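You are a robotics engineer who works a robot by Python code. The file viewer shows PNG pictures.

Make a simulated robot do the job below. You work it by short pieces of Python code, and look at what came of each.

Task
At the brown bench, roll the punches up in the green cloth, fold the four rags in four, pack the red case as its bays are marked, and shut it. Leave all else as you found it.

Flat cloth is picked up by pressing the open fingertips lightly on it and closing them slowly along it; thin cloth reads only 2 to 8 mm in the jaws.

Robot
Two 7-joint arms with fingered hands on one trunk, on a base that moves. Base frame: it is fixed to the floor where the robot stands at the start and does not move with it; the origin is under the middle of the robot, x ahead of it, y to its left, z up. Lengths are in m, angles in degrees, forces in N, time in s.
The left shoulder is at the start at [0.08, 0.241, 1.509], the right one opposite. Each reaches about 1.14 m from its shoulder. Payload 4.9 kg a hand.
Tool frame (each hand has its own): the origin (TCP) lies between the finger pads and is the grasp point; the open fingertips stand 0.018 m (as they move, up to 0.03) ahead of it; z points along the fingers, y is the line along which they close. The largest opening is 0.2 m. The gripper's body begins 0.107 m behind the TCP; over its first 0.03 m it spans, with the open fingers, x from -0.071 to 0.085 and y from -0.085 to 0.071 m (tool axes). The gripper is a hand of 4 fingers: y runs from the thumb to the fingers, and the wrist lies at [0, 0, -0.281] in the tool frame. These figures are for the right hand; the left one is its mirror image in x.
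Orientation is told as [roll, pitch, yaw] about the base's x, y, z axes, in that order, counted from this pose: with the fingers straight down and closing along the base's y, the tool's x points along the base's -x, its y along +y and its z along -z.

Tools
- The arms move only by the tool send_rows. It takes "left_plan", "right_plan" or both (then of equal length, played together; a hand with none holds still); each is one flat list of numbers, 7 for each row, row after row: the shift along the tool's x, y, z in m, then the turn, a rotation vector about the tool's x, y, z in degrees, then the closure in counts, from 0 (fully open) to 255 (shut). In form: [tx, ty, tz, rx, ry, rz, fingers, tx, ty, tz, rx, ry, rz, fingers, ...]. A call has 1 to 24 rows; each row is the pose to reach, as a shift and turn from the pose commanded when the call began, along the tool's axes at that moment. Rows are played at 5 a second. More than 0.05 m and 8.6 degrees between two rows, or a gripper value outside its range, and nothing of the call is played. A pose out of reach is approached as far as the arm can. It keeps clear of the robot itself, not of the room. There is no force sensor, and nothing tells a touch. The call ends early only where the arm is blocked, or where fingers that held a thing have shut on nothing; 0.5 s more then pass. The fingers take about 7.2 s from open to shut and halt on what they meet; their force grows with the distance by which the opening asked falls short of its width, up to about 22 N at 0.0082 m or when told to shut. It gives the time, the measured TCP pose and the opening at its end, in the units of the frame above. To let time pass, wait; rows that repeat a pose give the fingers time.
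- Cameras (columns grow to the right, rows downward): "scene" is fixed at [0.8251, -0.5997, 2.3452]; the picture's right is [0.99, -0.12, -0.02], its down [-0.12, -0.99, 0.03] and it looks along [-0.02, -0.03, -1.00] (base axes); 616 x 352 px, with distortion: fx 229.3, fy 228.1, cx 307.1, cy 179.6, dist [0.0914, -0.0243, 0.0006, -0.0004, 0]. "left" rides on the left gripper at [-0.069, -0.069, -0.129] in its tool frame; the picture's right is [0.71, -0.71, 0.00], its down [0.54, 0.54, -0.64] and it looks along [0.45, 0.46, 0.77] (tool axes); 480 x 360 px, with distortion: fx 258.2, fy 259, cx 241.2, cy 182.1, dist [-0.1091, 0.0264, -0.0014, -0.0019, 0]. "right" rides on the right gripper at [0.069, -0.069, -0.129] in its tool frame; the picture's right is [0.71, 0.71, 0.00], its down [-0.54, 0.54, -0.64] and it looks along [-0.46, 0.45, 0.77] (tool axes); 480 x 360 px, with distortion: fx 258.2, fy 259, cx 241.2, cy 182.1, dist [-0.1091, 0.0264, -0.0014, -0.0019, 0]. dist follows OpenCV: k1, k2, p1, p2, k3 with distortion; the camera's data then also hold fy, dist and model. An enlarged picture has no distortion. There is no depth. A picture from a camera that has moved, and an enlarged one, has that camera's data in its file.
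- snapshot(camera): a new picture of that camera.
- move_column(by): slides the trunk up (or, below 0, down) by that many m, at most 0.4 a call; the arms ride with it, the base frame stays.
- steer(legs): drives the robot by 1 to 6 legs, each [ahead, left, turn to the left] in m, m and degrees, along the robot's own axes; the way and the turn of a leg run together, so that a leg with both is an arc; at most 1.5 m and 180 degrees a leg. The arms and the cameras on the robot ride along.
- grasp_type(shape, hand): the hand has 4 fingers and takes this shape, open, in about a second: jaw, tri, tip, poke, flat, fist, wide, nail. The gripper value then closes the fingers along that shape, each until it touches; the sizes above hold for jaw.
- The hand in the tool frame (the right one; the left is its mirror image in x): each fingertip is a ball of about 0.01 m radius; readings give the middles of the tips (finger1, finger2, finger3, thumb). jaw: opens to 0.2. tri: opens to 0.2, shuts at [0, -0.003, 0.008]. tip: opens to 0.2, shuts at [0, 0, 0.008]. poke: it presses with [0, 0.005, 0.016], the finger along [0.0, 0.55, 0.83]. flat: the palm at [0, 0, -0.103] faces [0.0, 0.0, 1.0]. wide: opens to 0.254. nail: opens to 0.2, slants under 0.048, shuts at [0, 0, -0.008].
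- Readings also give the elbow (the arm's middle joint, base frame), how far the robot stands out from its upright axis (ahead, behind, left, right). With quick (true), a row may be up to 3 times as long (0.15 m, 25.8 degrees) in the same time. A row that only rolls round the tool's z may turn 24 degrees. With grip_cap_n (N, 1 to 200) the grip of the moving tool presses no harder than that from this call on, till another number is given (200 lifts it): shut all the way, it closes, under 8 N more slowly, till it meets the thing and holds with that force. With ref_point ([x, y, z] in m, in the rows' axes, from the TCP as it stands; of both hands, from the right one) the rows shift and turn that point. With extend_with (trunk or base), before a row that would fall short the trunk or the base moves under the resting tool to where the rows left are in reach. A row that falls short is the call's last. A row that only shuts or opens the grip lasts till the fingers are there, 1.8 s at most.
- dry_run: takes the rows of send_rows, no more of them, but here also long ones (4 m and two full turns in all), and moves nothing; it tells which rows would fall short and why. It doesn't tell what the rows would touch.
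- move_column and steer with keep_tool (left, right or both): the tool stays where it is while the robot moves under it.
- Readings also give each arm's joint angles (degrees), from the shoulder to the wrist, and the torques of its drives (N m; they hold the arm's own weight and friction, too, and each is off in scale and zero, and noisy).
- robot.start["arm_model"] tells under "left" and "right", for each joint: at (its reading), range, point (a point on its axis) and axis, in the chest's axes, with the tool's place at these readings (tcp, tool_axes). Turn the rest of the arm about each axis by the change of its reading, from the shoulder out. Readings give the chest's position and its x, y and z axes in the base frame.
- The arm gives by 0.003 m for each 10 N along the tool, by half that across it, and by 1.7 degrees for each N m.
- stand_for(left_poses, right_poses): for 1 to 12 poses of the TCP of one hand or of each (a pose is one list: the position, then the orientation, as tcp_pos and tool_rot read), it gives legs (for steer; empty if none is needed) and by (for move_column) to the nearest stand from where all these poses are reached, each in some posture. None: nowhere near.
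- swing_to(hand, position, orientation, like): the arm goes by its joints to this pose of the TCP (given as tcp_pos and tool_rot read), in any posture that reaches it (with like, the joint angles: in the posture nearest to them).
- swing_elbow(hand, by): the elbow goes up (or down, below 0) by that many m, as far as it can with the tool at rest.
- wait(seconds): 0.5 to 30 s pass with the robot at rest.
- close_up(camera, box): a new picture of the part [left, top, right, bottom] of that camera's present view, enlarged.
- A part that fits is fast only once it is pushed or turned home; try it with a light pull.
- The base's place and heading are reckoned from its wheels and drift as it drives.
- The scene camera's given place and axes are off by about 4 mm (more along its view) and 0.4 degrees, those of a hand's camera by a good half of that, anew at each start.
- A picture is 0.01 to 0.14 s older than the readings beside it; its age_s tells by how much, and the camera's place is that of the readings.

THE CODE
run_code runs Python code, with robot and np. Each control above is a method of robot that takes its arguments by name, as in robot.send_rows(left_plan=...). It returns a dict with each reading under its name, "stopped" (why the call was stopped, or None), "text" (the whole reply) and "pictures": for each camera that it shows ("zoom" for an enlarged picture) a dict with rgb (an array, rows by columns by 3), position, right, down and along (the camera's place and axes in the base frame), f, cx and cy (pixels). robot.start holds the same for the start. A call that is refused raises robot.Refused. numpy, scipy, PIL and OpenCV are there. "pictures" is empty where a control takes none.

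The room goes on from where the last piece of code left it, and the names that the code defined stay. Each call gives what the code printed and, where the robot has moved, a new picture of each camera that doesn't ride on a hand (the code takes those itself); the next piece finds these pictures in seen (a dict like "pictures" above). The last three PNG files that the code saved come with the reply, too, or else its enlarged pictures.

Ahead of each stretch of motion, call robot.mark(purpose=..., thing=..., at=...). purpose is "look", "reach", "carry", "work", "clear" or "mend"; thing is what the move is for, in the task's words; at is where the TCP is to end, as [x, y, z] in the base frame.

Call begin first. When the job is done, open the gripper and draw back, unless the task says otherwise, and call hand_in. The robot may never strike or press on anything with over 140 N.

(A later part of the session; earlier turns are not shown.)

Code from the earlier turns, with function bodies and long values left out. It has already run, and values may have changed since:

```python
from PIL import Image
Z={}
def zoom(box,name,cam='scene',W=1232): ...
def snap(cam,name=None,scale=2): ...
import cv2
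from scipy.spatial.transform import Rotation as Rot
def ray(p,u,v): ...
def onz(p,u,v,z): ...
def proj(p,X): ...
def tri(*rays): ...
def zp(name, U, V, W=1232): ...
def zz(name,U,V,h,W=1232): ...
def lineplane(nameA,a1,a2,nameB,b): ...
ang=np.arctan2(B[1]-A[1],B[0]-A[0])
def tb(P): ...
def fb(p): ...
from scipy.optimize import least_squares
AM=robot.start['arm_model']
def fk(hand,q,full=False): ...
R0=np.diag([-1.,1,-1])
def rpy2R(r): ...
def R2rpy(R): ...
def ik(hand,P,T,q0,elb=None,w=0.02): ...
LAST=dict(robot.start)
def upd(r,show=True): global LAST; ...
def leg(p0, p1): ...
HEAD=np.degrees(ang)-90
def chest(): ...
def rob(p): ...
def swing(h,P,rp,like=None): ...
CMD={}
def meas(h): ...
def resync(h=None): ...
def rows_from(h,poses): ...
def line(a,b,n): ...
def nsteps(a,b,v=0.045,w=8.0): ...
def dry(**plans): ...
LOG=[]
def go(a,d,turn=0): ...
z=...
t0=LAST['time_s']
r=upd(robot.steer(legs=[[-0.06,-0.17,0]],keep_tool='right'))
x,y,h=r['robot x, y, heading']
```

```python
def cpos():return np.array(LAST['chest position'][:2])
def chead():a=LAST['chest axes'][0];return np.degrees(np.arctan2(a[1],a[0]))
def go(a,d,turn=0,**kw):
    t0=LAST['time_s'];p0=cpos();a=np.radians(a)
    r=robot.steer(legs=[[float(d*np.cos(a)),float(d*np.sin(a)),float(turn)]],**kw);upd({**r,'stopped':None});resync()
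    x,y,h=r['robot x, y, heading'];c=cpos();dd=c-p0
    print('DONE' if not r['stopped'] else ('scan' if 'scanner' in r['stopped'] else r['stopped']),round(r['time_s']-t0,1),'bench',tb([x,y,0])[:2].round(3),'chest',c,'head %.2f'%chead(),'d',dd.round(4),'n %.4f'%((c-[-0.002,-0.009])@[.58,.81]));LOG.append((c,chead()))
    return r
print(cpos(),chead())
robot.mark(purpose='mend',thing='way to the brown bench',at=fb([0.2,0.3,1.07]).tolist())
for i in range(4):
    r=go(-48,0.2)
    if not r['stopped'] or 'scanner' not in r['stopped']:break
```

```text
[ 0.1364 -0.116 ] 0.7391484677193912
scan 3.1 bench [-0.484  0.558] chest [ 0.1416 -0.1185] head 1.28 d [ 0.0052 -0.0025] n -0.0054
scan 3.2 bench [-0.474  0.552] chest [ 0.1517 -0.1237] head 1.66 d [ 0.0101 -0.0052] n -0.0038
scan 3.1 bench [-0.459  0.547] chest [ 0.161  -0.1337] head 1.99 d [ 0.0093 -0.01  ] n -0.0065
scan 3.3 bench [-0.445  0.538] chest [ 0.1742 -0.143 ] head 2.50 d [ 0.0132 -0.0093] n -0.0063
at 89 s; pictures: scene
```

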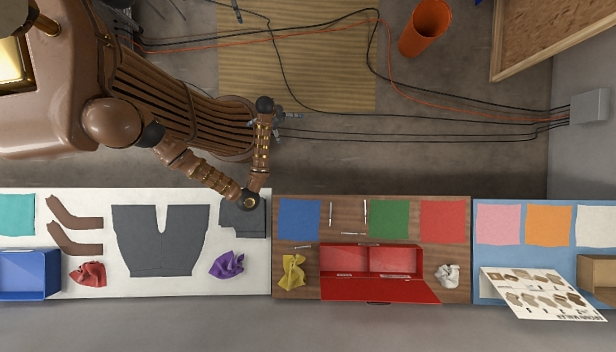

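```python
r=go(0,0,turn=14)
print(r['text'][-400:])
```

```text
DONE 1.9 bench [-0.449  0.54 ] chest [ 0.1758 -0.1438] head 16.33 d [ 0.0016 -0.0008] n -0.0061
 -101.8, 129.4, 65.1, -96.2, -16.3]
right_joint torques: [-1.1, 21.52, 7.77, 3.95, -0.04, -0.2, 0.06]
right_elbow: [0.664, -0.571, 1.329]
trunk travel left (down, up): [-0.527, 0.313]
robot x, y, heading: [0.1798, -0.1263, 16.0]
stands out: [0.64, 0.3, 0.75, 0.66]
chest position: [0.1758, -0.1438, 1.5104]
chest axes: [[0.9597, 0.2811, 0.0067], [-0.2811, 0.9596, 0.0093], [-0.0038, -0.0108, 0.9999]]
at 91 s; pictures: scene
```

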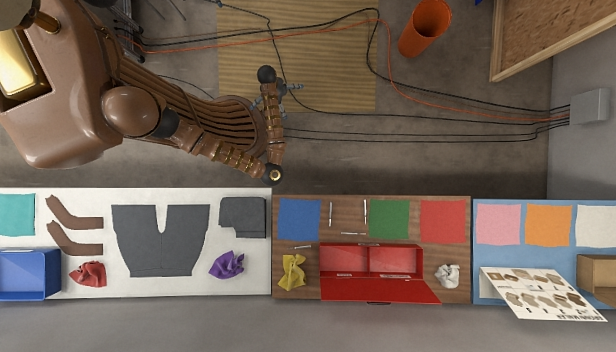

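```python
z=zoom([170,70,370,200],'fl3')
a=Z['fl']['rgb'].astype(float);b=z['rgb'].astype(float)
d=np.clip(128+3*(b-a),0,255).astype(np.uint8);Image.fromarray(d).resize((1232,706)).save('diff.png')
snap('left','l7');snap('right','r7');
```

```text
fl3 {'f': 630.0, 'cx': 405.0, 'cy': 296.6} (353, 616, 3)
at 91 s; pictures: diff.png, s_l7.png, s_r7.png
```

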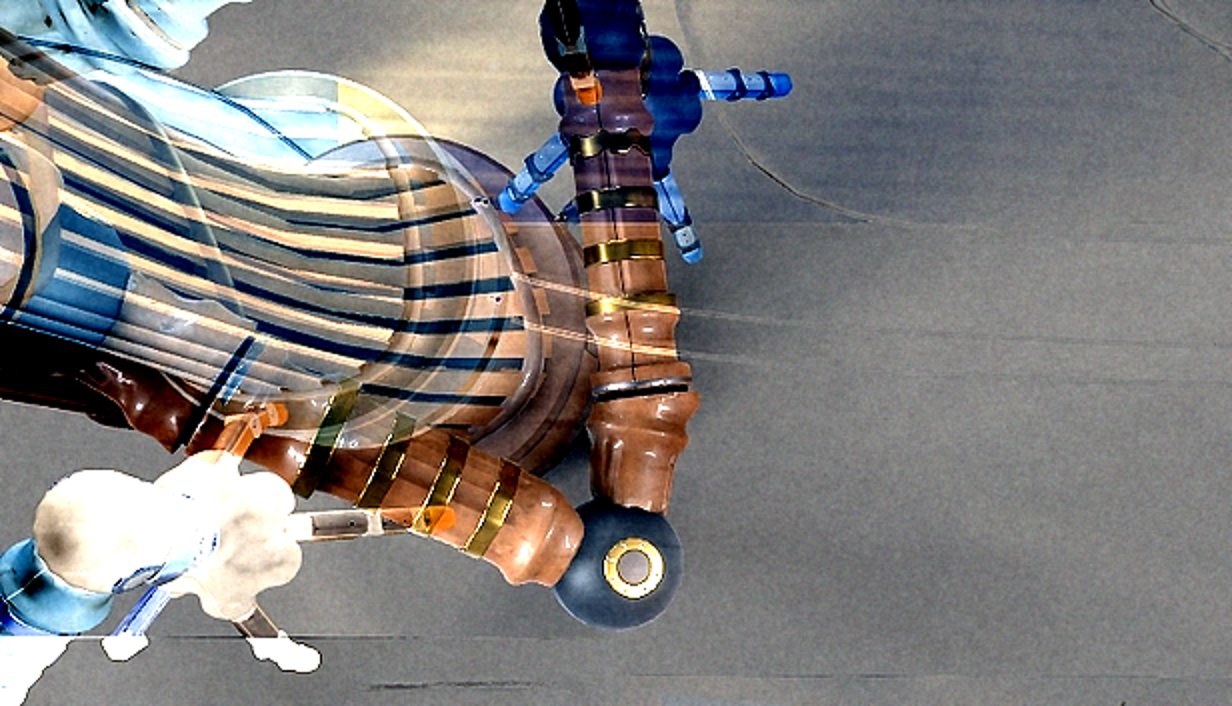

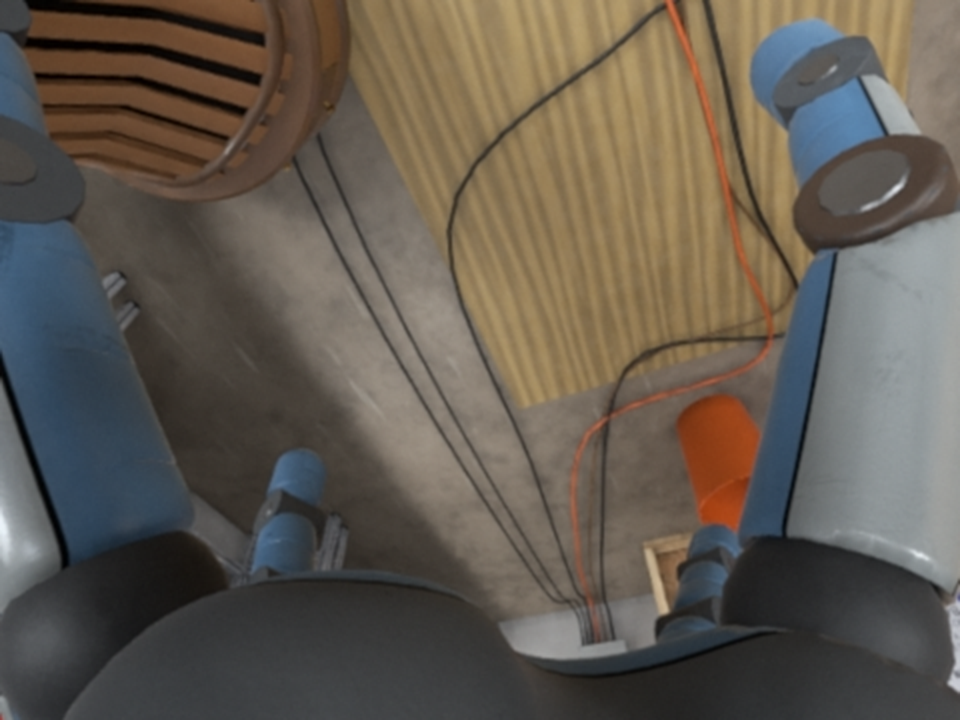

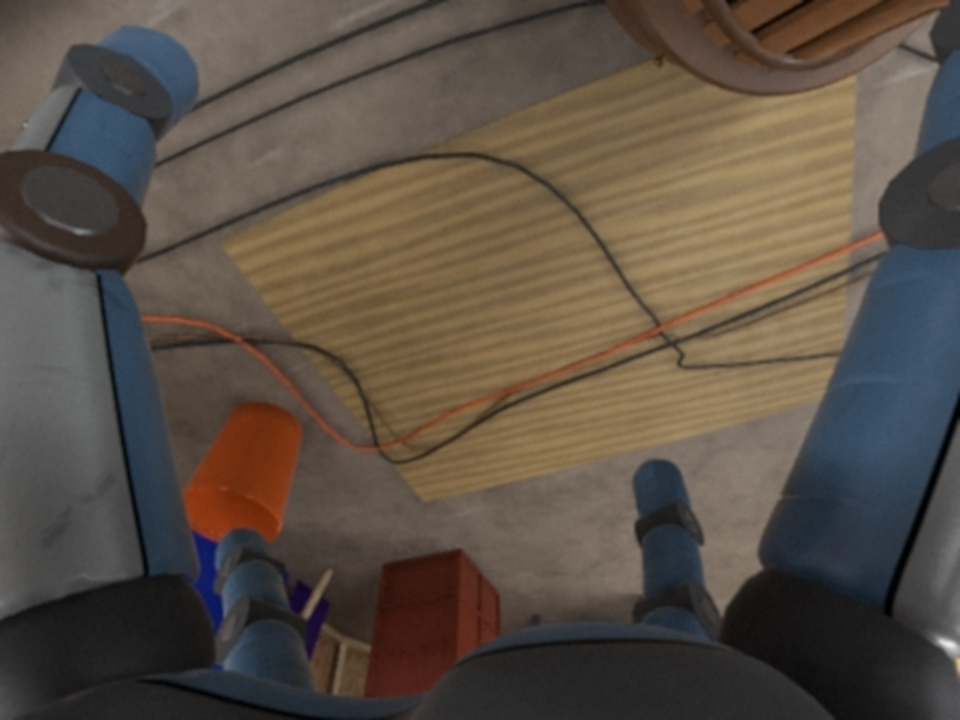

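View /workdir/runs/start0/z_fl3.png

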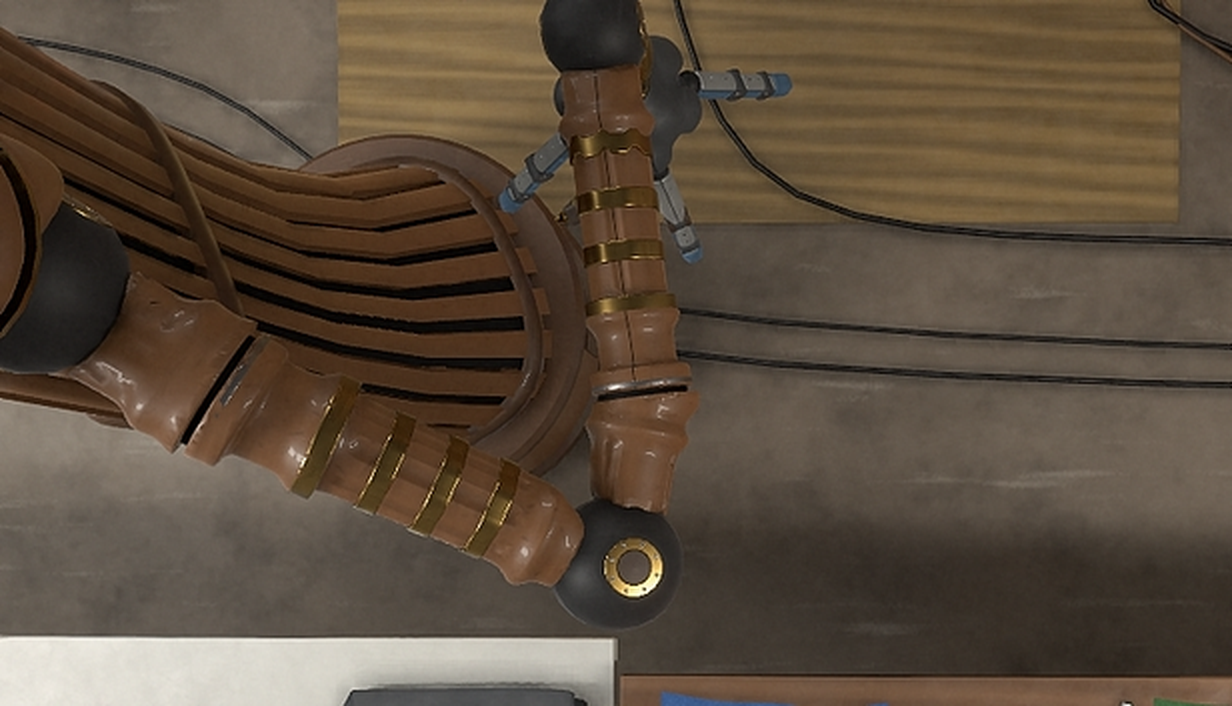

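```python
def rob(p):
    c=np.array(LAST['robot x, y, heading'][:2]);h=np.radians(chead())
    return np.array([c[0]+np.cos(h)*p[0]-np.sin(h)*p[1],c[1]+np.sin(h)*p[0]+np.cos(h)*p[1],p[2]])
def Rz(a):return Rot.from_euler('z',a,degrees=True).as_matrix()
def Rax(ax,a):return Rot.from_rotvec(np.array(ax,float)/np.linalg.norm(ax)*np.radians(a)).as_matrix()
def play(quiet=False,**kw):
    plans={h:kw.pop(h) for h in('left','right') if h in kw}
    n=max(len(p) for p in plans.values())
    for h in plans:plans[h]=list(plans[h])+[plans[h][-1]]*(n-len(plans[h]))
    k=int(np.ceil(n/24));cuts=np.linspace(0,n,k+1).round().astype(int)
    for i,j in zip(cuts[:-1],cuts[1:]):
        r=upd(robot.send_rows(**{h+'_plan':rows_from(h,p[i:j]) for h,p in plans.items()},**kw))
        for h,p in plans.items():CMD[h]=[np.array(p[j-1][0]),np.array(p[j-1][1]),p[j-1][2]]
        if r['stopped'] or 'short' in r['text']:
            print(r['text'][r['text'].find('chest axes'):]);resync();break
    if not quiet:
        for h in plans:
            print(h,'t',r['time_s'],'tcp',tb(r[h+'_tcp_pos']).round(4),'err',((np.array(r[h+'_tcp_pos'])-CMD[h][0])*1000).round(1),'gap',r[h+'_finger_gap'],'q',r[h+'_joint angles'])
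    return r
print('elbow',tb(LAST['right_elbow']),'right',tb(LAST['right_tcp_pos']),'left',tb(LAST['left_tcp_pos']))
hd=chead()
Rl=Rz(hd)@Rax([-1,1,0],25)@rpy2R([0,0,90]);print('tool z',Rz(-hd)@Rl[:,2],'cam look',Rz(-hd)@Rl@[.45,.46,.77])
Pl=rob([0.36,0.40,0.10]);print('cam',Pl+Rl@[-.069,-.069,-.129],[ (Pl+Rl@np.array(t)).round(3) for t in LAST['left_fingertips']])
dry(left=[[Pl+[0,0,.5],Rl,0]]);
```

```text
elbow [0.0848 0.1558 1.329 ] right [0.0703 0.5554 1.0751] left [-0.2384  1.0766  1.1523]
tool z [-0.2988 -0.2988 -0.9063] cam look [-0.6475 -0.6375 -0.4259]
cam [0.4814 0.4842 0.1757] [array([0.37 , 0.496, 0.067]), array([0.31 , 0.331, 0.125]), array([0.462, 0.232, 0.155]), array([0.514, 0.381, 0.06 ])]
left hand would fall short: row 1 (row 1: joint 7 at its end (1 is at the shoulder); short by 0.026 m and 4.0 degrees; another posture of the arm reaches the last pose; with extend_with the robot looks for a place from which the rows are in reach)
left fingertips at the last pose, as now bent (base frame): [[0.37, 0.494, 0.568], [0.309, 0.331, 0.626], [0.461, 0.231, 0.656], [0.513, 0.38, 0.56]]
at 91 s; pictures: scene
```

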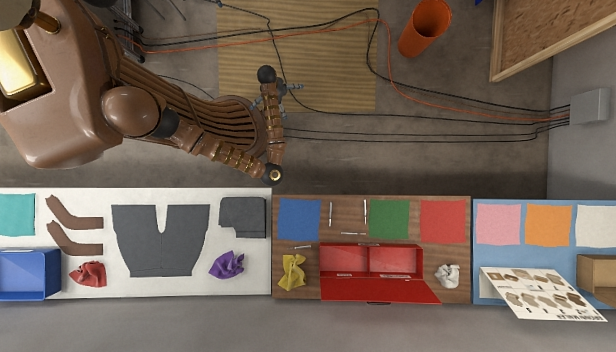

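```python
Rl=Rz(hd)@Rz(-65)@Rax([1,1,0],-25)@rpy2R([0,0,180]);print('tool z',Rz(-hd)@Rl[:,2],'cam look',Rz(-hd)@Rl@[.45,.46,.77])
Pl=rob([0.24,0.50,0.09]);print('cam',Pl+Rl@[-.069,-.069,-.129],[ (Pl+Rl@np.array(t)).round(3) for t in LAST['left_fingertips']])
tgt=[Pl+[0,0,.5],Rl,0]
pl=line(CMD['left'],tgt,nsteps(CMD['left'],tgt))
r=dry(left=pl)
```

```text
tool z [-0.1445 -0.3971 -0.9063] cam look [-0.3174 -0.8514 -0.4259]
cam [0.2787 0.5637 0.1657] [array([0.172, 0.527, 0.057]), array([0.188, 0.352, 0.115]), array([0.367, 0.327, 0.145]), array([0.352, 0.484, 0.05 ])]
left hand would fall short: row 14 (row 14: joint 7 at its end (1 is at the shoulder); short by 0.03 m and 4.0 degrees; another posture of the arm reaches the last pose; with extend_with the robot looks for a place from which the rows are in reach)
left fingertips at the last pose, as now bent (base frame): [[0.173, 0.526, 0.558], [0.187, 0.352, 0.616], [0.367, 0.326, 0.645], [0.351, 0.482, 0.55]]
at 91 s; pictures: scene
```

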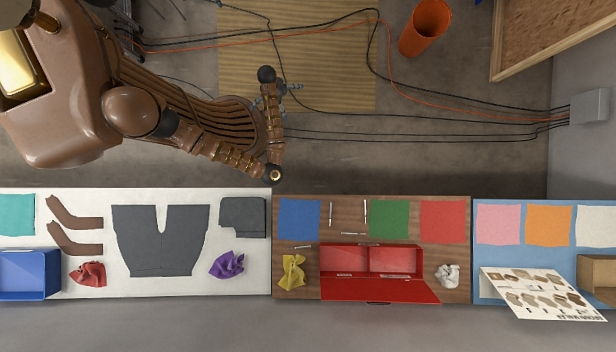

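```python
best=None
for yw,P in((-50,[0.26,0.50,0.09]),(-45,[0.22,0.52,0.10]),(-40,[0.2,0.52,0.12]),(-30,[0.15,0.53,0.12])):
    Rl=Rz(hd)@Rz(yw)@Rax([1,1,0],-25)@rpy2R([0,0,180]);Pl=rob(P);tgt=[Pl+[0,0,.5],Rl,0]
    pl=line(CMD['left'],tgt,nsteps(CMD['left'],tgt));r=dry(left=pl)
    if 'short' not in r['text']:best=pl;break
if best:
    robot.mark(purpose='look',thing='wheels and floor cables',at=Pl.tolist())
    play(left=best)
    upd(robot.move_column(by=-0.4));upd(robot.move_column(by=-0.1));resync()
    print(LAST['left_tcp_pos'],LAST['right_elbow'])
    snap('left','l8');snap('right','r8')
```

```text
every row is in reach
left fingertips at the last pose, as now bent (base frame): [[0.168, 0.503, 0.558], [0.227, 0.338, 0.616], [0.407, 0.36, 0.645], [0.352, 0.507, 0.55]]
left t 94.0 tcp [-0.4078  1.0999  0.591 ] err [-1.3 -1.5  1. ] gap 0.1995 q [98.5, 47.7, -136.3, 55.9, 97.4, -47.7, -175.0]
[0.288, 0.4273, 0.0915] [0.661, -0.576, 0.83]
at 101 s; pictures: scene, s_l8.png, s_r8.png
```

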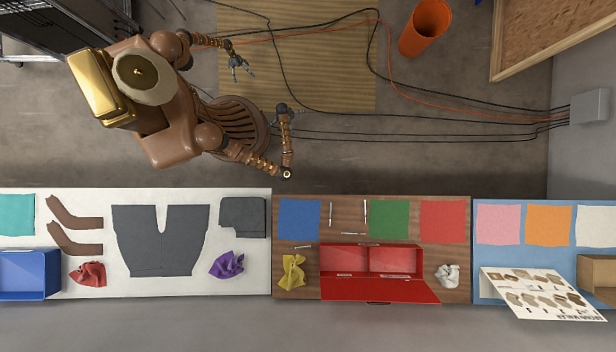

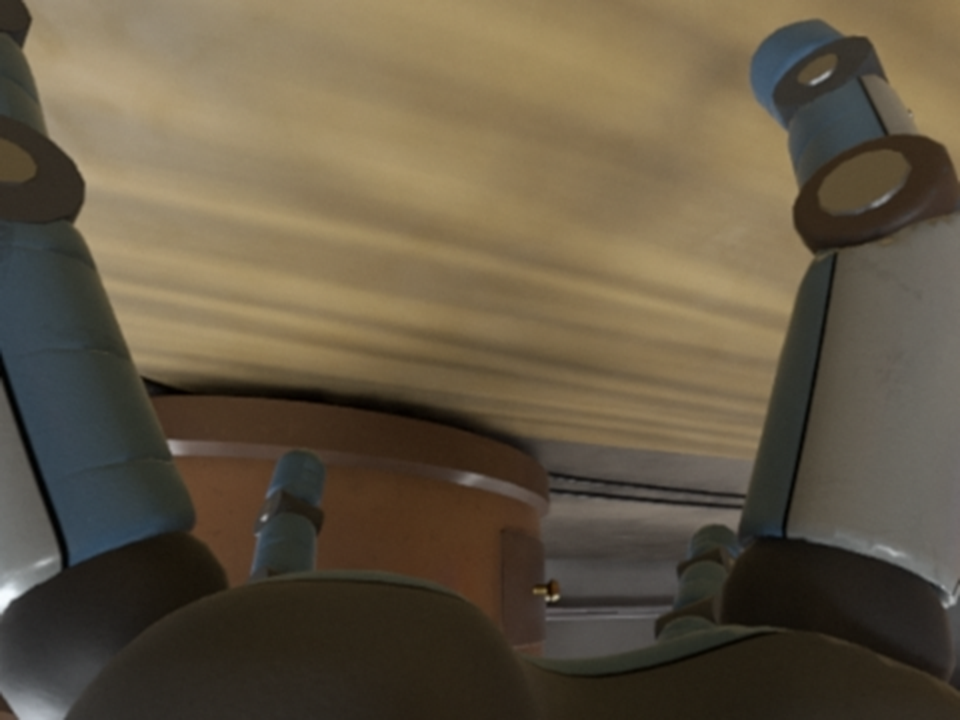

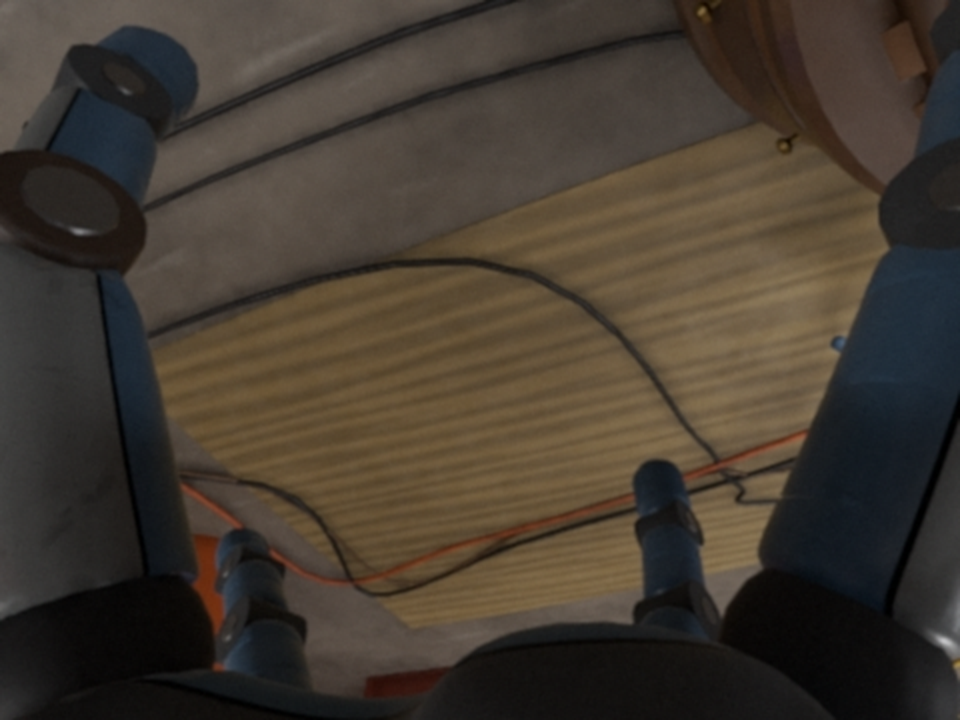

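```python
z=zoom([60,160,300,280],'under',cam='left')
im=np.clip(255*(z['rgb']/255.)**0.45*1.1,0,255).astype(np.uint8)
Image.fromarray(im).resize((1232,int(1232*im.shape[0]/im.shape[1])),Image.LANCZOS).save('z_under.png')
zoom([150,60,310,170],'b8');
```

```text
under {'f': 489.1, 'cx': 365.7, 'cy': 101.9} (358, 480, 3)
b8 {'f': 746.7, 'cx': 550.0, 'cy': 383.4} (353, 616, 3)
at 101 s; pictures: z_under.png, z_b8.png
```

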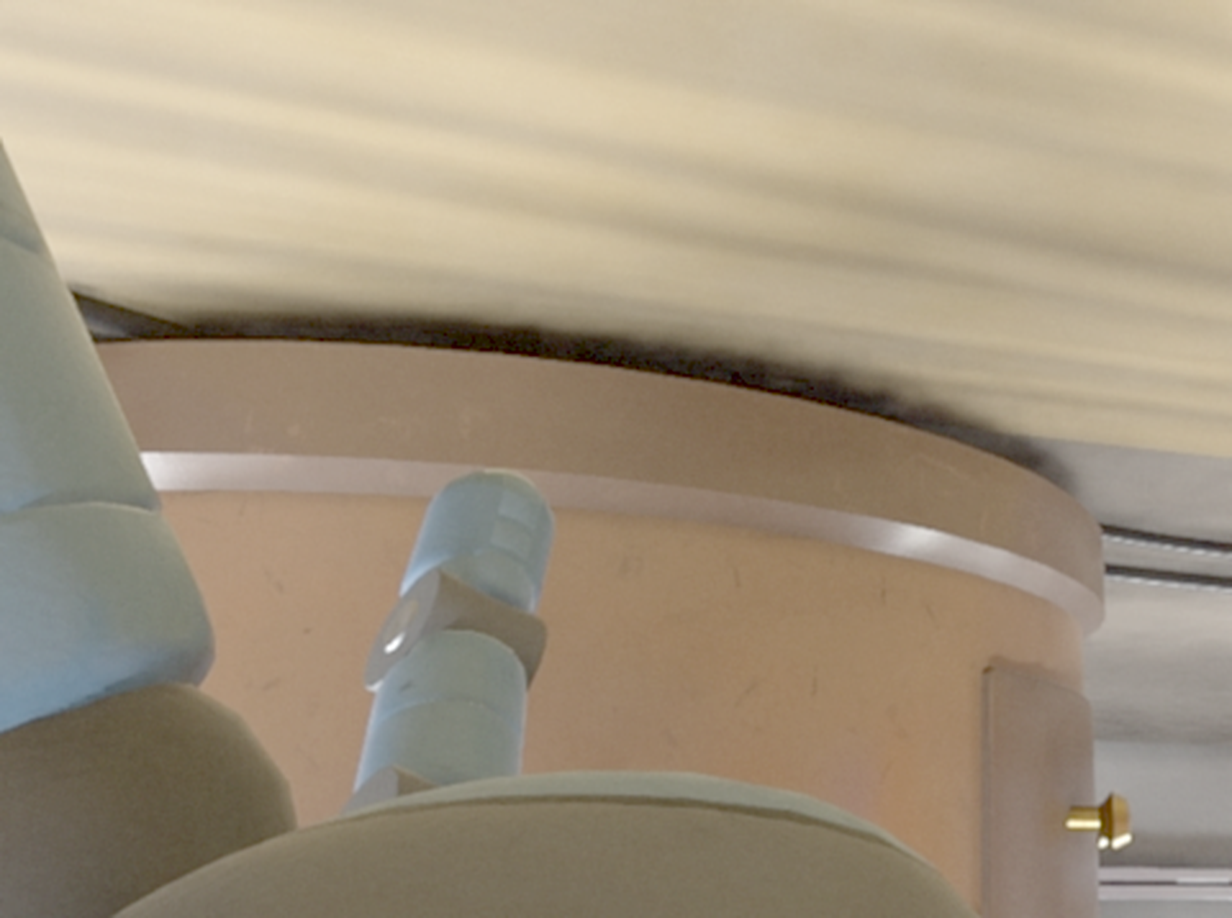

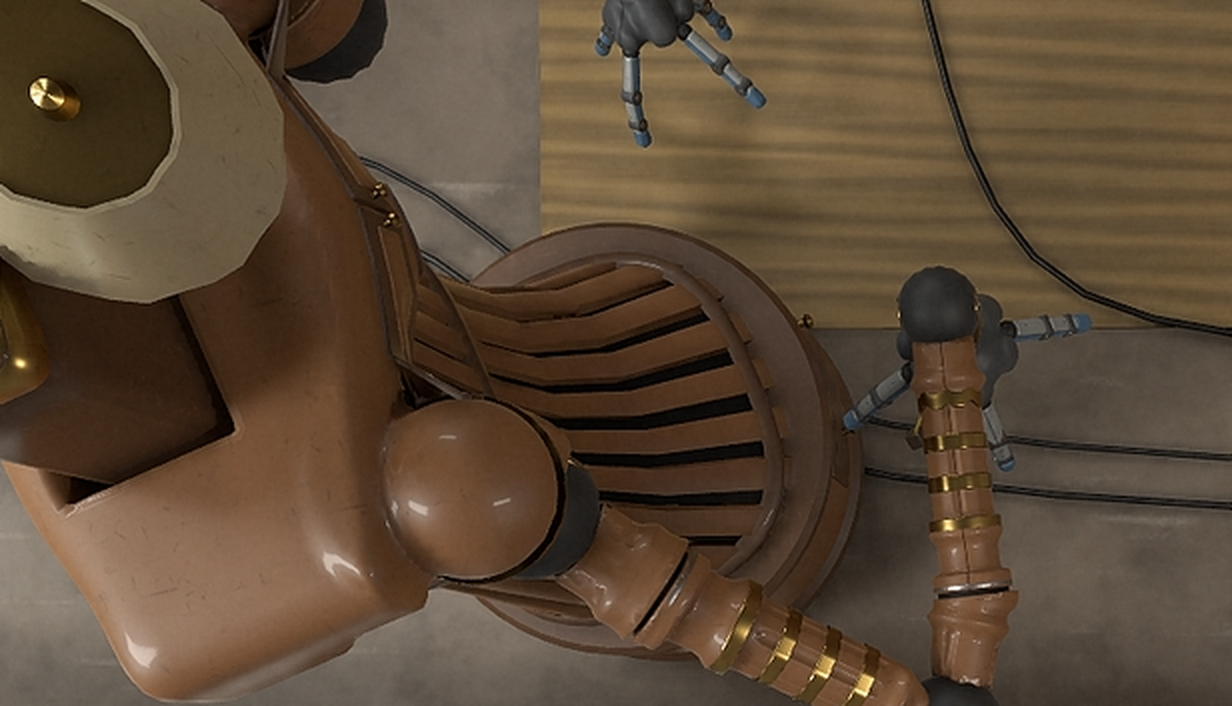

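```python
from scipy.interpolate import UnivariateSpline,PchipInterpolator,CubicSpline
cz=0.006
f=lambda n,L:[tb(zz(n,*q,cz))[:2] for q in L]
Ar=f('fl3',[(20,40),(80,49),(140,65),(190,82),(230,101),(270,127),(308,157)]);Ar2=f('b8',[(365,158),(430,190),(470,219),(508,249)]);Br=f('b8',[(422,255),(445,266),(468,280)])
Br2=f('prl',[(797,50),(815,130),(852,260)])
Af=f('fl',[(514,275),(570,290),(630,302),(700,312),(800,322),(1000,335),(1230,346)]);Bf=f('fl',[(514,320),(570,334),(630,346),(700,357),(800,367),(1000,376),(1230,383)])
for n,L in dict(Ar=Ar,Ar2=Ar2,Br=Br,Br2=Br2,Af=Af,Bf=Bf).items():print(n,np.round(L,3).tolist())
print('under',[tb(zz('under',*q,cz)).round(3) for q in[(85,305),(140,322),(180,335),(1110,537),(1110,573)]],tb(zz('under',1020,440,0)))
zoom([225,105,285,145],'cf');
```

```text
Ar [[-1.253, 1.091], [-1.141, 1.074], [-1.03, 1.044], [-0.937, 1.013], [-0.863, 0.978], [-0.789, 0.93], [-0.719, 0.875]]
Ar2 [[-0.937, 1.017], [-0.836, 0.967], [-0.774, 0.922], [-0.715, 0.876]]
Br [[-0.85, 0.867], [-0.814, 0.85], [-0.778, 0.828]]
Br2 [[-1.037, 0.955], [-1.163, 1.001], [-1.402, 1.077]]
Af [[-0.339, 0.658], [-0.235, 0.63], [-0.124, 0.608], [0.006, 0.589], [0.191, 0.57], [0.559, 0.546], [0.98, 0.525]]
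Bf [[-0.339, 0.575], [-0.235, 0.549], [-0.124, 0.527], [0.006, 0.506], [0.191, 0.488], [0.559, 0.471], [0.981, 0.458]]
under [array([-0.601,  0.788,  0.006]), array([-0.587,  0.777,  0.006]), array([-0.576,  0.769,  0.006]), array([-0.143,  0.604,  0.006]), array([-0.101,  0.516,  0.006])] [-0.2493  0.7367  0.    ]
cf {'f': 2026.6, 'cx': 762.8, 'cy': 656.3} (353, 616, 3)
at 101 s; pictures: z_cf.png
```

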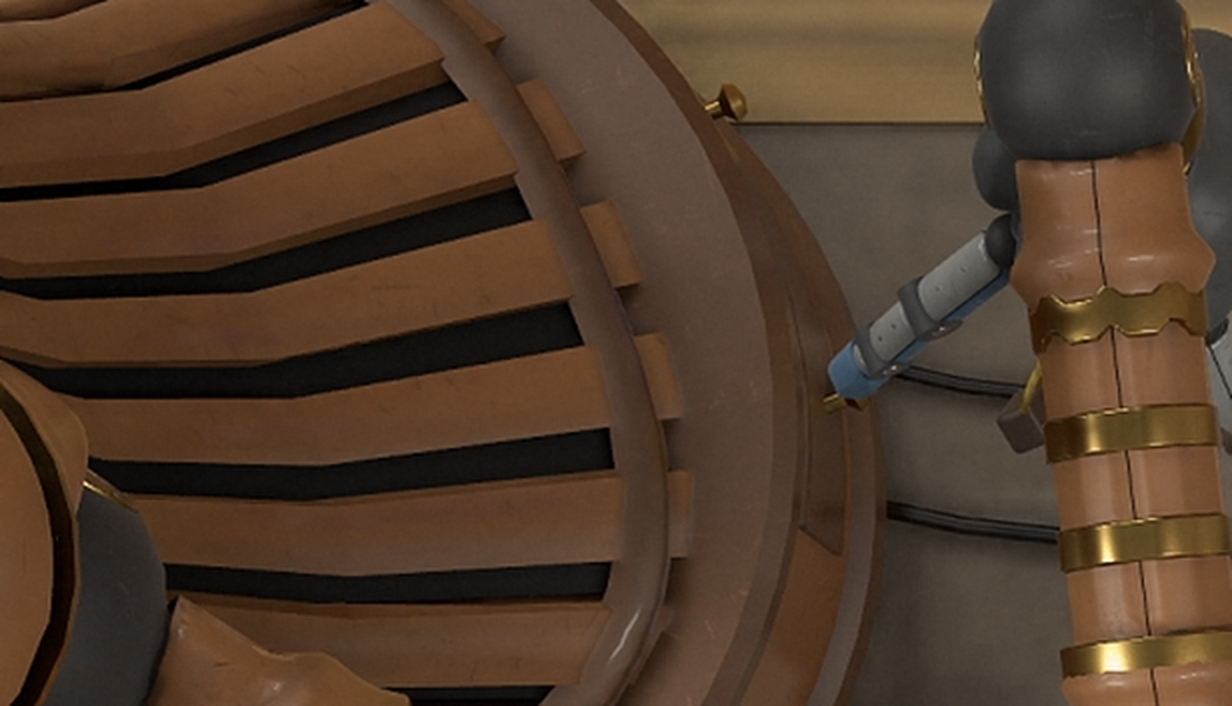

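```python
Apts=np.array(Ar+[[-0.59,0.785]]+Af+[[2.0,0.50]]);Bpts=np.array(Br2[::-1]+Br+Bf+[[2.0,0.44]])
def dens(P):
    s=CubicSpline(P[:,0],P[:,1]);u=np.arange(-1.2,1.9,0.002);return np.c_[u,s(u)]
CA=dens(Apts);CB=dens(Bpts[[0,1,2,3,5,6,7,8,9,10,11,12,13]])
from scipy.spatial import cKDTree
TA,TB=cKDTree(CA),cKDTree(CB)
def sd(P,C,T):
    d,i=T.query(P);return d*np.sign(P[...,1]-C[i,1])
Lev=[(0.0138,-0.0032,0),(0.0235,-0.0127,0),(0.0245,-0.013,-0.19),(0.034,-0.017,-.17),(0.0926,-0.0567,-.17),(0.126,-0.083,0),(0.138,-0.091,.5)]
Rev=[(0.0123,-0.0129,0),(0.006,-0.013,-.19),(0.114,-0.081,-.17),(0.140,-0.100,.74),(0.1455,-0.1035,1.28),(0.1556,-0.1087,1.66),(0.165,-0.1187,1.99),(0.178,-0.128,2.5)]
gx,gy=np.meshgrid(np.arange(-.3,.3,.005),np.arange(-.3,.3,.005));G=np.stack([gx,gy],-1)
def world(ev,G):
    c=tb([ev[0],ev[1],0])[:2];h=np.radians(ev[2])-ang
    return c+G@np.array([[np.cos(h),np.sin(h)],[-np.sin(h),np.cos(h)]])
import matplotlib;matplotlib.use('Agg');import matplotlib.pyplot as plt
fig,ax=plt.subplots(2,2,figsize=(12,12))
for i,(evs,sg) in enumerate(((Lev,-1),(Rev,1))):
    for j,(C,T) in enumerate(((CA,TA),(CB,TB))):
        D=np.array([sd(world(e,G),C,T) for e in evs])*sg;m=D.mean(0);s=D.std(0)
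        s[(m<0.0)|(m>0.1)|(np.hypot(gx,gy)>.3)]=np.nan
        im=ax[i,j].pcolormesh(gx,gy,s*1000,vmin=1,vmax=8);ax[i,j].contour(gx,gy,m,[0,.02,.04,.06,.08],colors='k',linewidths=.5);ax[i,j].set_title(('left','right')[i]+' stops, cable '+'AB'[j]);ax[i,j].grid();plt.colorbar(im)
plt.savefig('fit.png',dpi=80)
```

```text
Traceback (most recent call last):
  File "code44", line 15, in <module>
    import matplotlib;matplotlib.use('Agg');import matplotlib.pyplot as plt
    ^^^^^^^^^^^^^^^^^
ModuleNotFoundError: No module named 'matplotlib'
at 101 s; pictures: none, as the robot has not moved
```

```python
tiles=[]
for i,(evs,sg) in enumerate(((Lev,-1),(Rev,1))):
    row=[]
    for j,(C,T) in enumerate(((CA,TA),(CB,TB))):
        D=np.array([sd(world(e,G),C,T) for e in evs])*sg;m=D.mean(0);s=D.std(0)
        bad=(m<0.0)|(m>0.1)|(np.hypot(gx,gy)>.3)
        im=cv2.applyColorMap(np.clip(s*1000/10*255,0,255).astype(np.uint8),cv2.COLORMAP_JET)[...,::-1].copy();im[bad]=230
        im=cv2.resize(im[::-1],(480,480),interpolation=cv2.INTER_NEAREST)
        for k in range(0,480,80):cv2.line(im,(k,0),(k,480),(0,0,0),1);cv2.line(im,(0,k),(480,k),(0,0,0),1)
        cv2.putText(im,('left','right')[i]+' stops '+'AB'[j],(5,20),0,.7,(0,0,0),2);row.append(im)
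        s[bad]=1
        for lo in(0.01,0.02,0.03,0.04,0.06):
            ss=np.where(abs(m-lo)<.004,s,1);k=np.unravel_index(ss.argmin(),s.shape);print(i,'AB'[j],lo,G[k].round(3),round(np.hypot(*G[k]),3),round(np.degrees(np.arctan2(G[k][1],G[k][0]))),round(ss.min()*1000,1))
    tiles.append(np.hstack(row))
Image.fromarray(np.vstack(tiles)).save('fit.png')
```

```text
0 A 0.01 [0.095 0.09 ] 0.131 43 1.6
0 A 0.02 [0.09  0.085] 0.124 43 1.5
0 A 0.03 [0.08  0.075] 0.11 43 1.5
0 A 0.04 [0.075 0.07 ] 0.103 43 1.5
0 A 0.06 [0.065 0.05 ] 0.082 38 1.5
0 B 0.01 [0.11 0.  ] 0.11 0 1.6
0 B 0.02 [ 0.105 -0.01 ] 0.105 -5 1.6
0 B 0.03 [ 0.1  -0.02] 0.102 -11 1.6
0 B 0.04 [ 0.09 -0.03] 0.095 -18 1.6
0 B 0.06 [ 0.08  -0.045] 0.092 -29 1.5
1 A 0.01 [0.12 0.11] 0.163 43 2.4
1 A 0.02 [0.12 0.12] 0.17 45 2.5
1 A 0.03 [0.125 0.13 ] 0.18 46 2.5
1 A 0.04 [0.135 0.14 ] 0.194 46 2.5
1 A 0.06 [0.145 0.155] 0.212 47 2.5
1 B 0.01 [0.13  0.015] 0.131 7 2.5
1 B 0.02 [0.135 0.025] 0.137 10 2.5
1 B 0.03 [0.14  0.035] 0.144 14 2.5
1 B 0.04 [0.145 0.04 ] 0.15 15 2.6
1 B 0.06 [0.155 0.06 ] 0.166 21 2.6
at 101 s; pictures: fit.png
```

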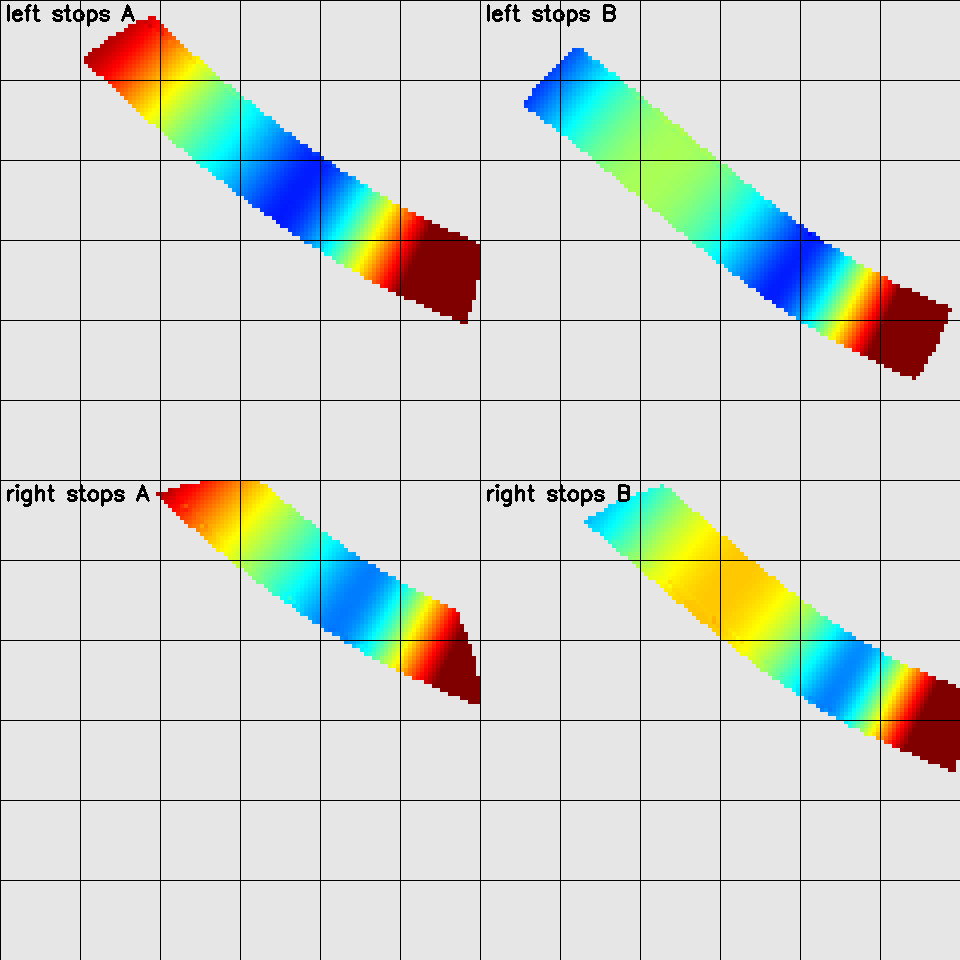

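```python
from scipy.optimize import minimize
WH=np.array([[.15,.15],[-.15,.15],[.15,-.15],[-.15,-.15]])
def clear(u,v,h):
    h=np.radians(h);W=np.array([u,v])+WH@np.array([[np.cos(h),np.sin(h)],[-np.sin(h),np.cos(h)]])
    return np.array([sd(W[0],CA,TA),-sd(W[1],CB,TB),-sd(W[2],CB,TB)])
for e in Lev+Rev:
    c=tb([e[0],e[1],0]);print(clear(c[0],c[1],e[2]-np.degrees(ang)).round(3),end=' ')
print()
LANE=[]
for u in np.arange(-0.45,1.01,0.1):
    s=minimize(lambda x:-np.min(clear(u,x[0],x[1]*100)-[0.057,0.05,0.05]),[0.45,0.35],method='Nelder-Mead');LANE.append([u,s.x[0],s.x[1]*100]);print(np.round(LANE[-1],3),round(-s.fun,3))
LANE=np.array(LANE)
```

```text
[0.069 0.056 0.106] [0.067 0.058 0.109] [0.067 0.057 0.109] [0.07  0.054 0.107] [0.071 0.048 0.115] [0.066 0.047 0.125] [0.066 0.048 0.126] [0.06  0.065 0.115] [0.056 0.068 0.119] [0.061 0.053 0.128] [0.059 0.054 0.133] [0.059 0.055 0.133] [0.06  0.054 0.133] [0.056 0.057 0.138] [0.054 0.057 0.141] 
[-0.45   0.563 20.458] 0.027
[-0.35   0.525 25.823] 0.025
[-0.25   0.495 30.677] 0.02
[-0.15   0.472 34.386] 0.017
[-0.05   0.456 36.505] 0.016
[ 0.05   0.443 38.306] 0.015
[ 0.15   0.432 39.918] 0.014
[ 0.25   0.424 41.249] 0.014
[ 0.35   0.417 42.16 ] 0.014
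[ 0.45   0.411 42.736] 0.015
[ 0.55   0.407 43.038] 0.015
[ 0.65   0.402 43.177] 0.016
[ 0.75   0.398 43.21 ] 0.017
[ 0.85   0.394 43.237] 0.018
[ 0.95   0.39  43.302] 0.019
at 101 s; pictures: none, as the robot has not moved
```

```python
def benchpose(u,v,h,zs):
    # chest pose in base frame for a stand
    R=Rz(h+np.degrees(ang))@np.array([[1,0,-.005],[0,1,-.008],[.005,.008,1]]);return fb([u,v,zs])+Rz(h+np.degrees(ang))@[-.007,-.012,0],R
def swivel_scan(hand,Pw,fam):
    # wrist point Pw in chest axes; returns best joint margin over j1..j4,j6 for vertical tool
    pass
def ikb(hand,stand,P,R,q0,lo=None,hi=None):
    C,A=benchpose(*stand);rg=np.array(AM[hand]['range'],float).copy()
    for k,v in (lo or {}).items():rg[k,0]=v
    for k,v in (hi or {}).items():rg[k,1]=v
    Pc=A.T@(P-C);T=A.T@R
    def f(q):
        p,t=fk(hand,q);return np.r_[(p-Pc)*10,(t[:,2]-T[:,2])*3,(q-q0)*1e-4]
    s=least_squares(f,np.clip(q0,rg[:,0]+3,rg[:,1]-3),bounds=(rg[:,0]+2,rg[:,1]-2),max_nfev=40)
    return s.x,np.linalg.norm(s.fun[:6])<0.02
fams={'P out':([80,70,-105,100,65,-80,0],{1:20},{2:-20}),'P in':([70,70,105,100,-65,-80,0],{1:20,2:20},{}),'N back':([-30,-55,95,100,70,-85,0],{2:20},{1:-15}),'N fwd':([-80,-55,-95,100,-70,-85,0],{},{1:-15,2:-20})}
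st=(0.3,0.40,38,1.5)
print('shoulder',tb(benchpose(*st)[0]+benchpose(*st)[1]@AM['right']['point'][1]))
for n,(q0,lo,hi) in fams.items():
    print(n)
    for v in(-0.03,-0.15,-0.29,-0.42,-0.52):
        print('%5.2f'%v,' '.join(''.join('#' if ikb('right',st,fb([u,v,z]),R0,np.array(q0,float),lo,hi)[1] else '.' for z in(0.88,1.15)) for u in np.arange(-0.1,1.25,0.1)))
```

```text
shoulder [0.5087 0.2647 1.4999]
P out
-0.03 .. .. .. .. .. .. .. .. .. .. .. ## ## ##
-0.15 .. .. .. .. .. .. .. .. .. .. .. ## ## .#
-0.29 .. .. .. .. .. .. .. .. .. .. .. #. .# ..
-0.42 .. .. .. .. .. .. .. .. .. .. #. .# .. ..
-0.52 .. .. .. .. .. .. .. .. .. .. .. .. .. ..
P in
-0.03 .. .. .. #. ## #. #. #. ## ## ## ## ## ##
-0.15 .. .. .. #. ## ## ## ## ## ## ## ## ## .#
-0.29 .. .. .. .. ## ## ## ## ## ## ## ## .# ..
-0.42 .. .. .. .. .. ## ## ## ## ## ## .# .. ..
-0.52 .. .. .. .. .. .. .# .# .# .# .. .. .. ..
N back
-0.03 ## ## ## ## ## #. #. #. ## ## ## ## ## ##
-0.15 ## ## ## ## ## ## ## ## ## ## ## ## ## .#
-0.29 .. ## ## ## ## ## ## ## ## ## ## ## .. ..
-0.42 .. .. ## ## ## ## ## ## ## ## ## .. .. ..
-0.52 .. .. .. .. .. ## ## ## .# .. .. .. .. ..
N fwd
-0.03 ## ## ## ## ## #. .. .. .. .. .. .. .. ..
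-0.15 ## ## ## ## ## ## .. .. .. .. .. .. .. ..
-0.29 .. ## ## ## ## ## ## .. .. .. .. .. .. ..
-0.42 .. .. ## ## ## ## ## ## ## ## ## .. .. ..
-0.52 .. .. .. .. .. ## ## ## .# .. .. .. .. ..
at 101 s; pictures: none, as the robot has not moved
```

```python
robot.mark(purpose='clear',thing='left hand up from the floor',at=rob([0.42,0.36,1.12]).tolist())
upd(robot.move_column(by=0.4));upd(robot.move_column(by=0.1));resync()
tgt=[rob([0.42,0.36,1.12]),Rz(chead())@rpy2R([0,0,180]),0]
play(left=line(CMD['left'],tgt,nsteps(CMD['left'],tgt)))
OFF=np.zeros(3)   # true minus reckoned (u,v,heading)
def stand():
    h=chead();c=cpos()-(Rz(h)@[-0.007,-0.0105,0])[:2]
    return np.r_[tb([c[0],c[1],0])[:2],h-np.degrees(ang)]+OFF
def lane(u):return np.array([u,np.interp(u,LANE[:,0],LANE[:,1]),np.interp(u,LANE[:,0],LANE[:,2])])
print(stand(),clear(*stand()),LAST['robot x, y, heading'])
def drive(pts):
    p=stand();legs=[]
    for q in pts:legs.append(leg(p,q));p=q
    t0=LAST['time_s'];r=upd(robot.steer(legs=legs));resync();print(np.round(legs,3).tolist(),round(r['time_s']-t0,1),'stand',stand(),clear(*stand()));return r
robot.mark(purpose='reach',thing='brown bench',at=fb([0.45,0.6,1.07]).tolist())
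drive([lane(-0.28),lane(-0.08)]);
```

```text
left t 111.2 tcp [-0.2047  1.0363  1.1194] err [-0.5  0.3 -0.6] gap 0.1995 q [85.6, 84.5, -106.6, 137.8, 74.3, -83.1, -36.2]
[-0.4466  0.5355 23.1193] [0.0598 0.1078 0.0935] [0.18, -0.1258, 16.0]
[[0.136, -0.102, 6.101], [0.145, -0.144, 6.649]] 3.3 stand [-0.0693  0.4828 36.0825] [0.0971 0.0417 0.0418]
at 115 s; pictures: scene
```

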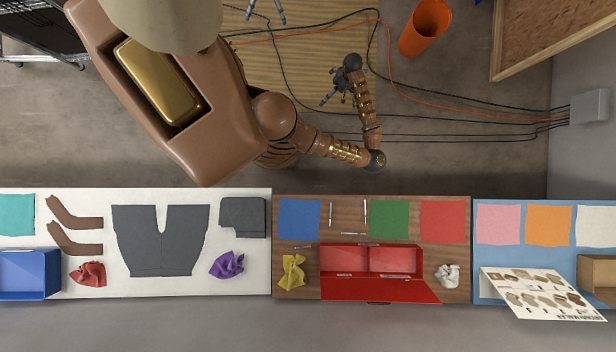

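```python
zoom([190,60,400,200],'b9')
s=stand();drive([[s[0]+0.02,s[1]-0.02,s[2]-25]]);
```

```text
b9 {'f': 585.8, 'cx': 337.2, 'cy': 300.5} (353, 616, 3)
STOPPED: stopped in leg 1: the robot was blocked (the scanner: something stands in the base's way); the commanded pose is now the measured one
[[0.01, -0.027, -25.0]] 3.0 stand [-0.0645  0.4789 30.8636] [0.0926 0.0252 0.0645]
at 118 s; pictures: scene, z_b9.png
```

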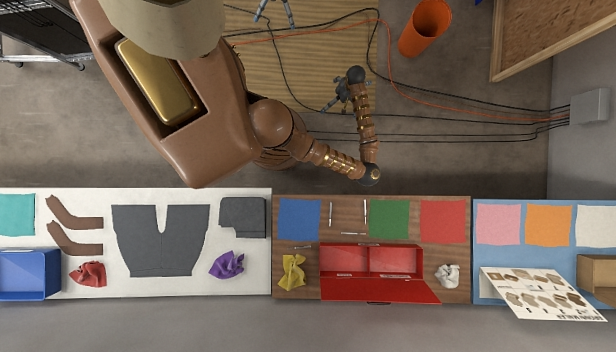

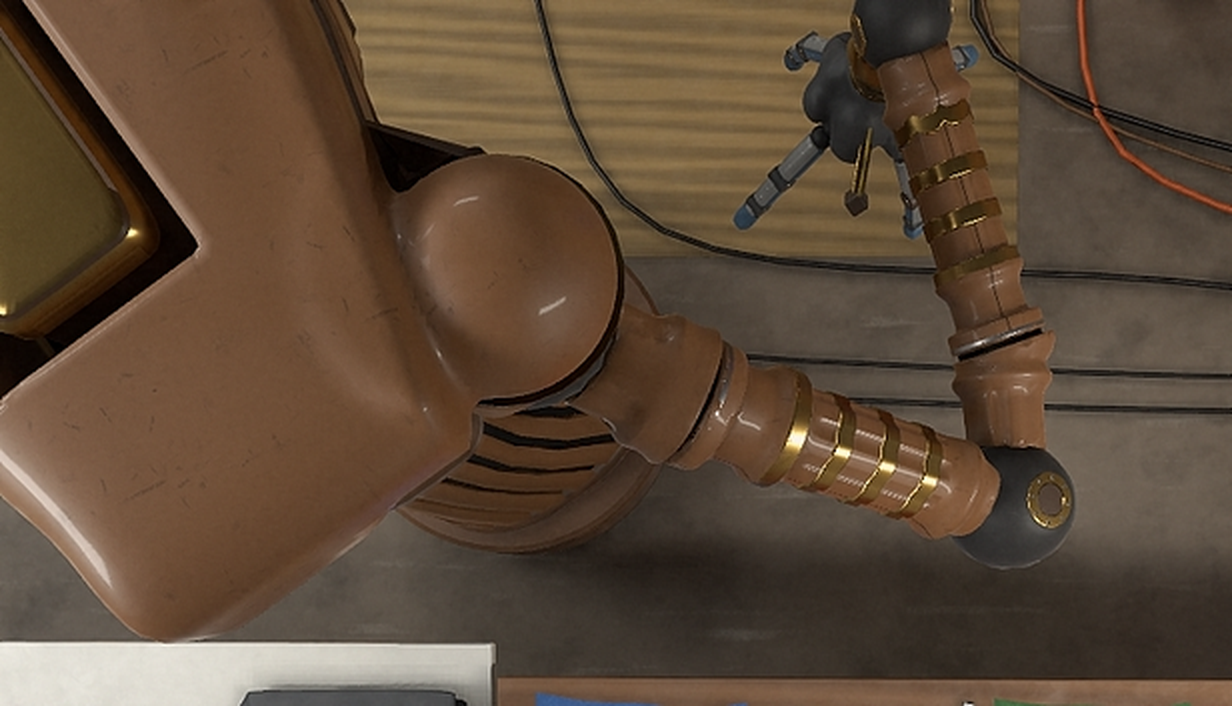

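```python
def overlay(name,pts,out=None,W=1232):
    z=Z[name];h,w=z['rgb'].shape[:2];s=W/w
    im=np.array(Image.fromarray(z['rgb']).resize((W,int(h*s)),Image.LANCZOS))
    for p in pts:
        q=(proj(z,p)[0]+.5)*s-.5
        if np.all(np.abs(q)<5000):cv2.drawMarker(im,(int(round(q[0])),int(round(q[1]))),(0,255,0),cv2.MARKER_CROSS,12,1)
    Image.fromarray(im).save(f'z_{out or name}.png')
def handpts(h):
    P,R=meas(h);return [P+R@np.array(t) for t in LAST[h+'_fingertips']]+[P+R@[0,0,-.281],np.array(LAST[h+'_elbow']),P+R@[.069*(1 if h=='right' else -1),-.069,-.129]]
zoom([230,50,410,200],'b10');s=stand()
overlay('b10',handpts('right')+[fb([s[0]+.3*np.cos(a),s[1]+.3*np.sin(a),0.02]) for a in np.radians(np.arange(-150,30,10))])
overlay('h1',[np.array([0.338,-0.5231,1.2292])+R0@t for t in ([0.1454,-0.0004,-0.0135],[0.0001,0.109,0.0079],[-0.1438,0.0006,-0.0109],[-0.0003,-0.1101,0.0083],[0,0,-.281],[.069,-.069,-.129])]+[[.3*np.cos(a),.3*np.sin(a),0.02] for a in np.radians(np.arange(-150,30,10))],'h1o')
snap('right','r10');
```

```text
b10 {'f': 548.3, 'cx': 278.1, 'cy': 303.9} (353, 616, 3)
at 118 s; pictures: z_b10.png, z_h1o.png, s_r10.png
```

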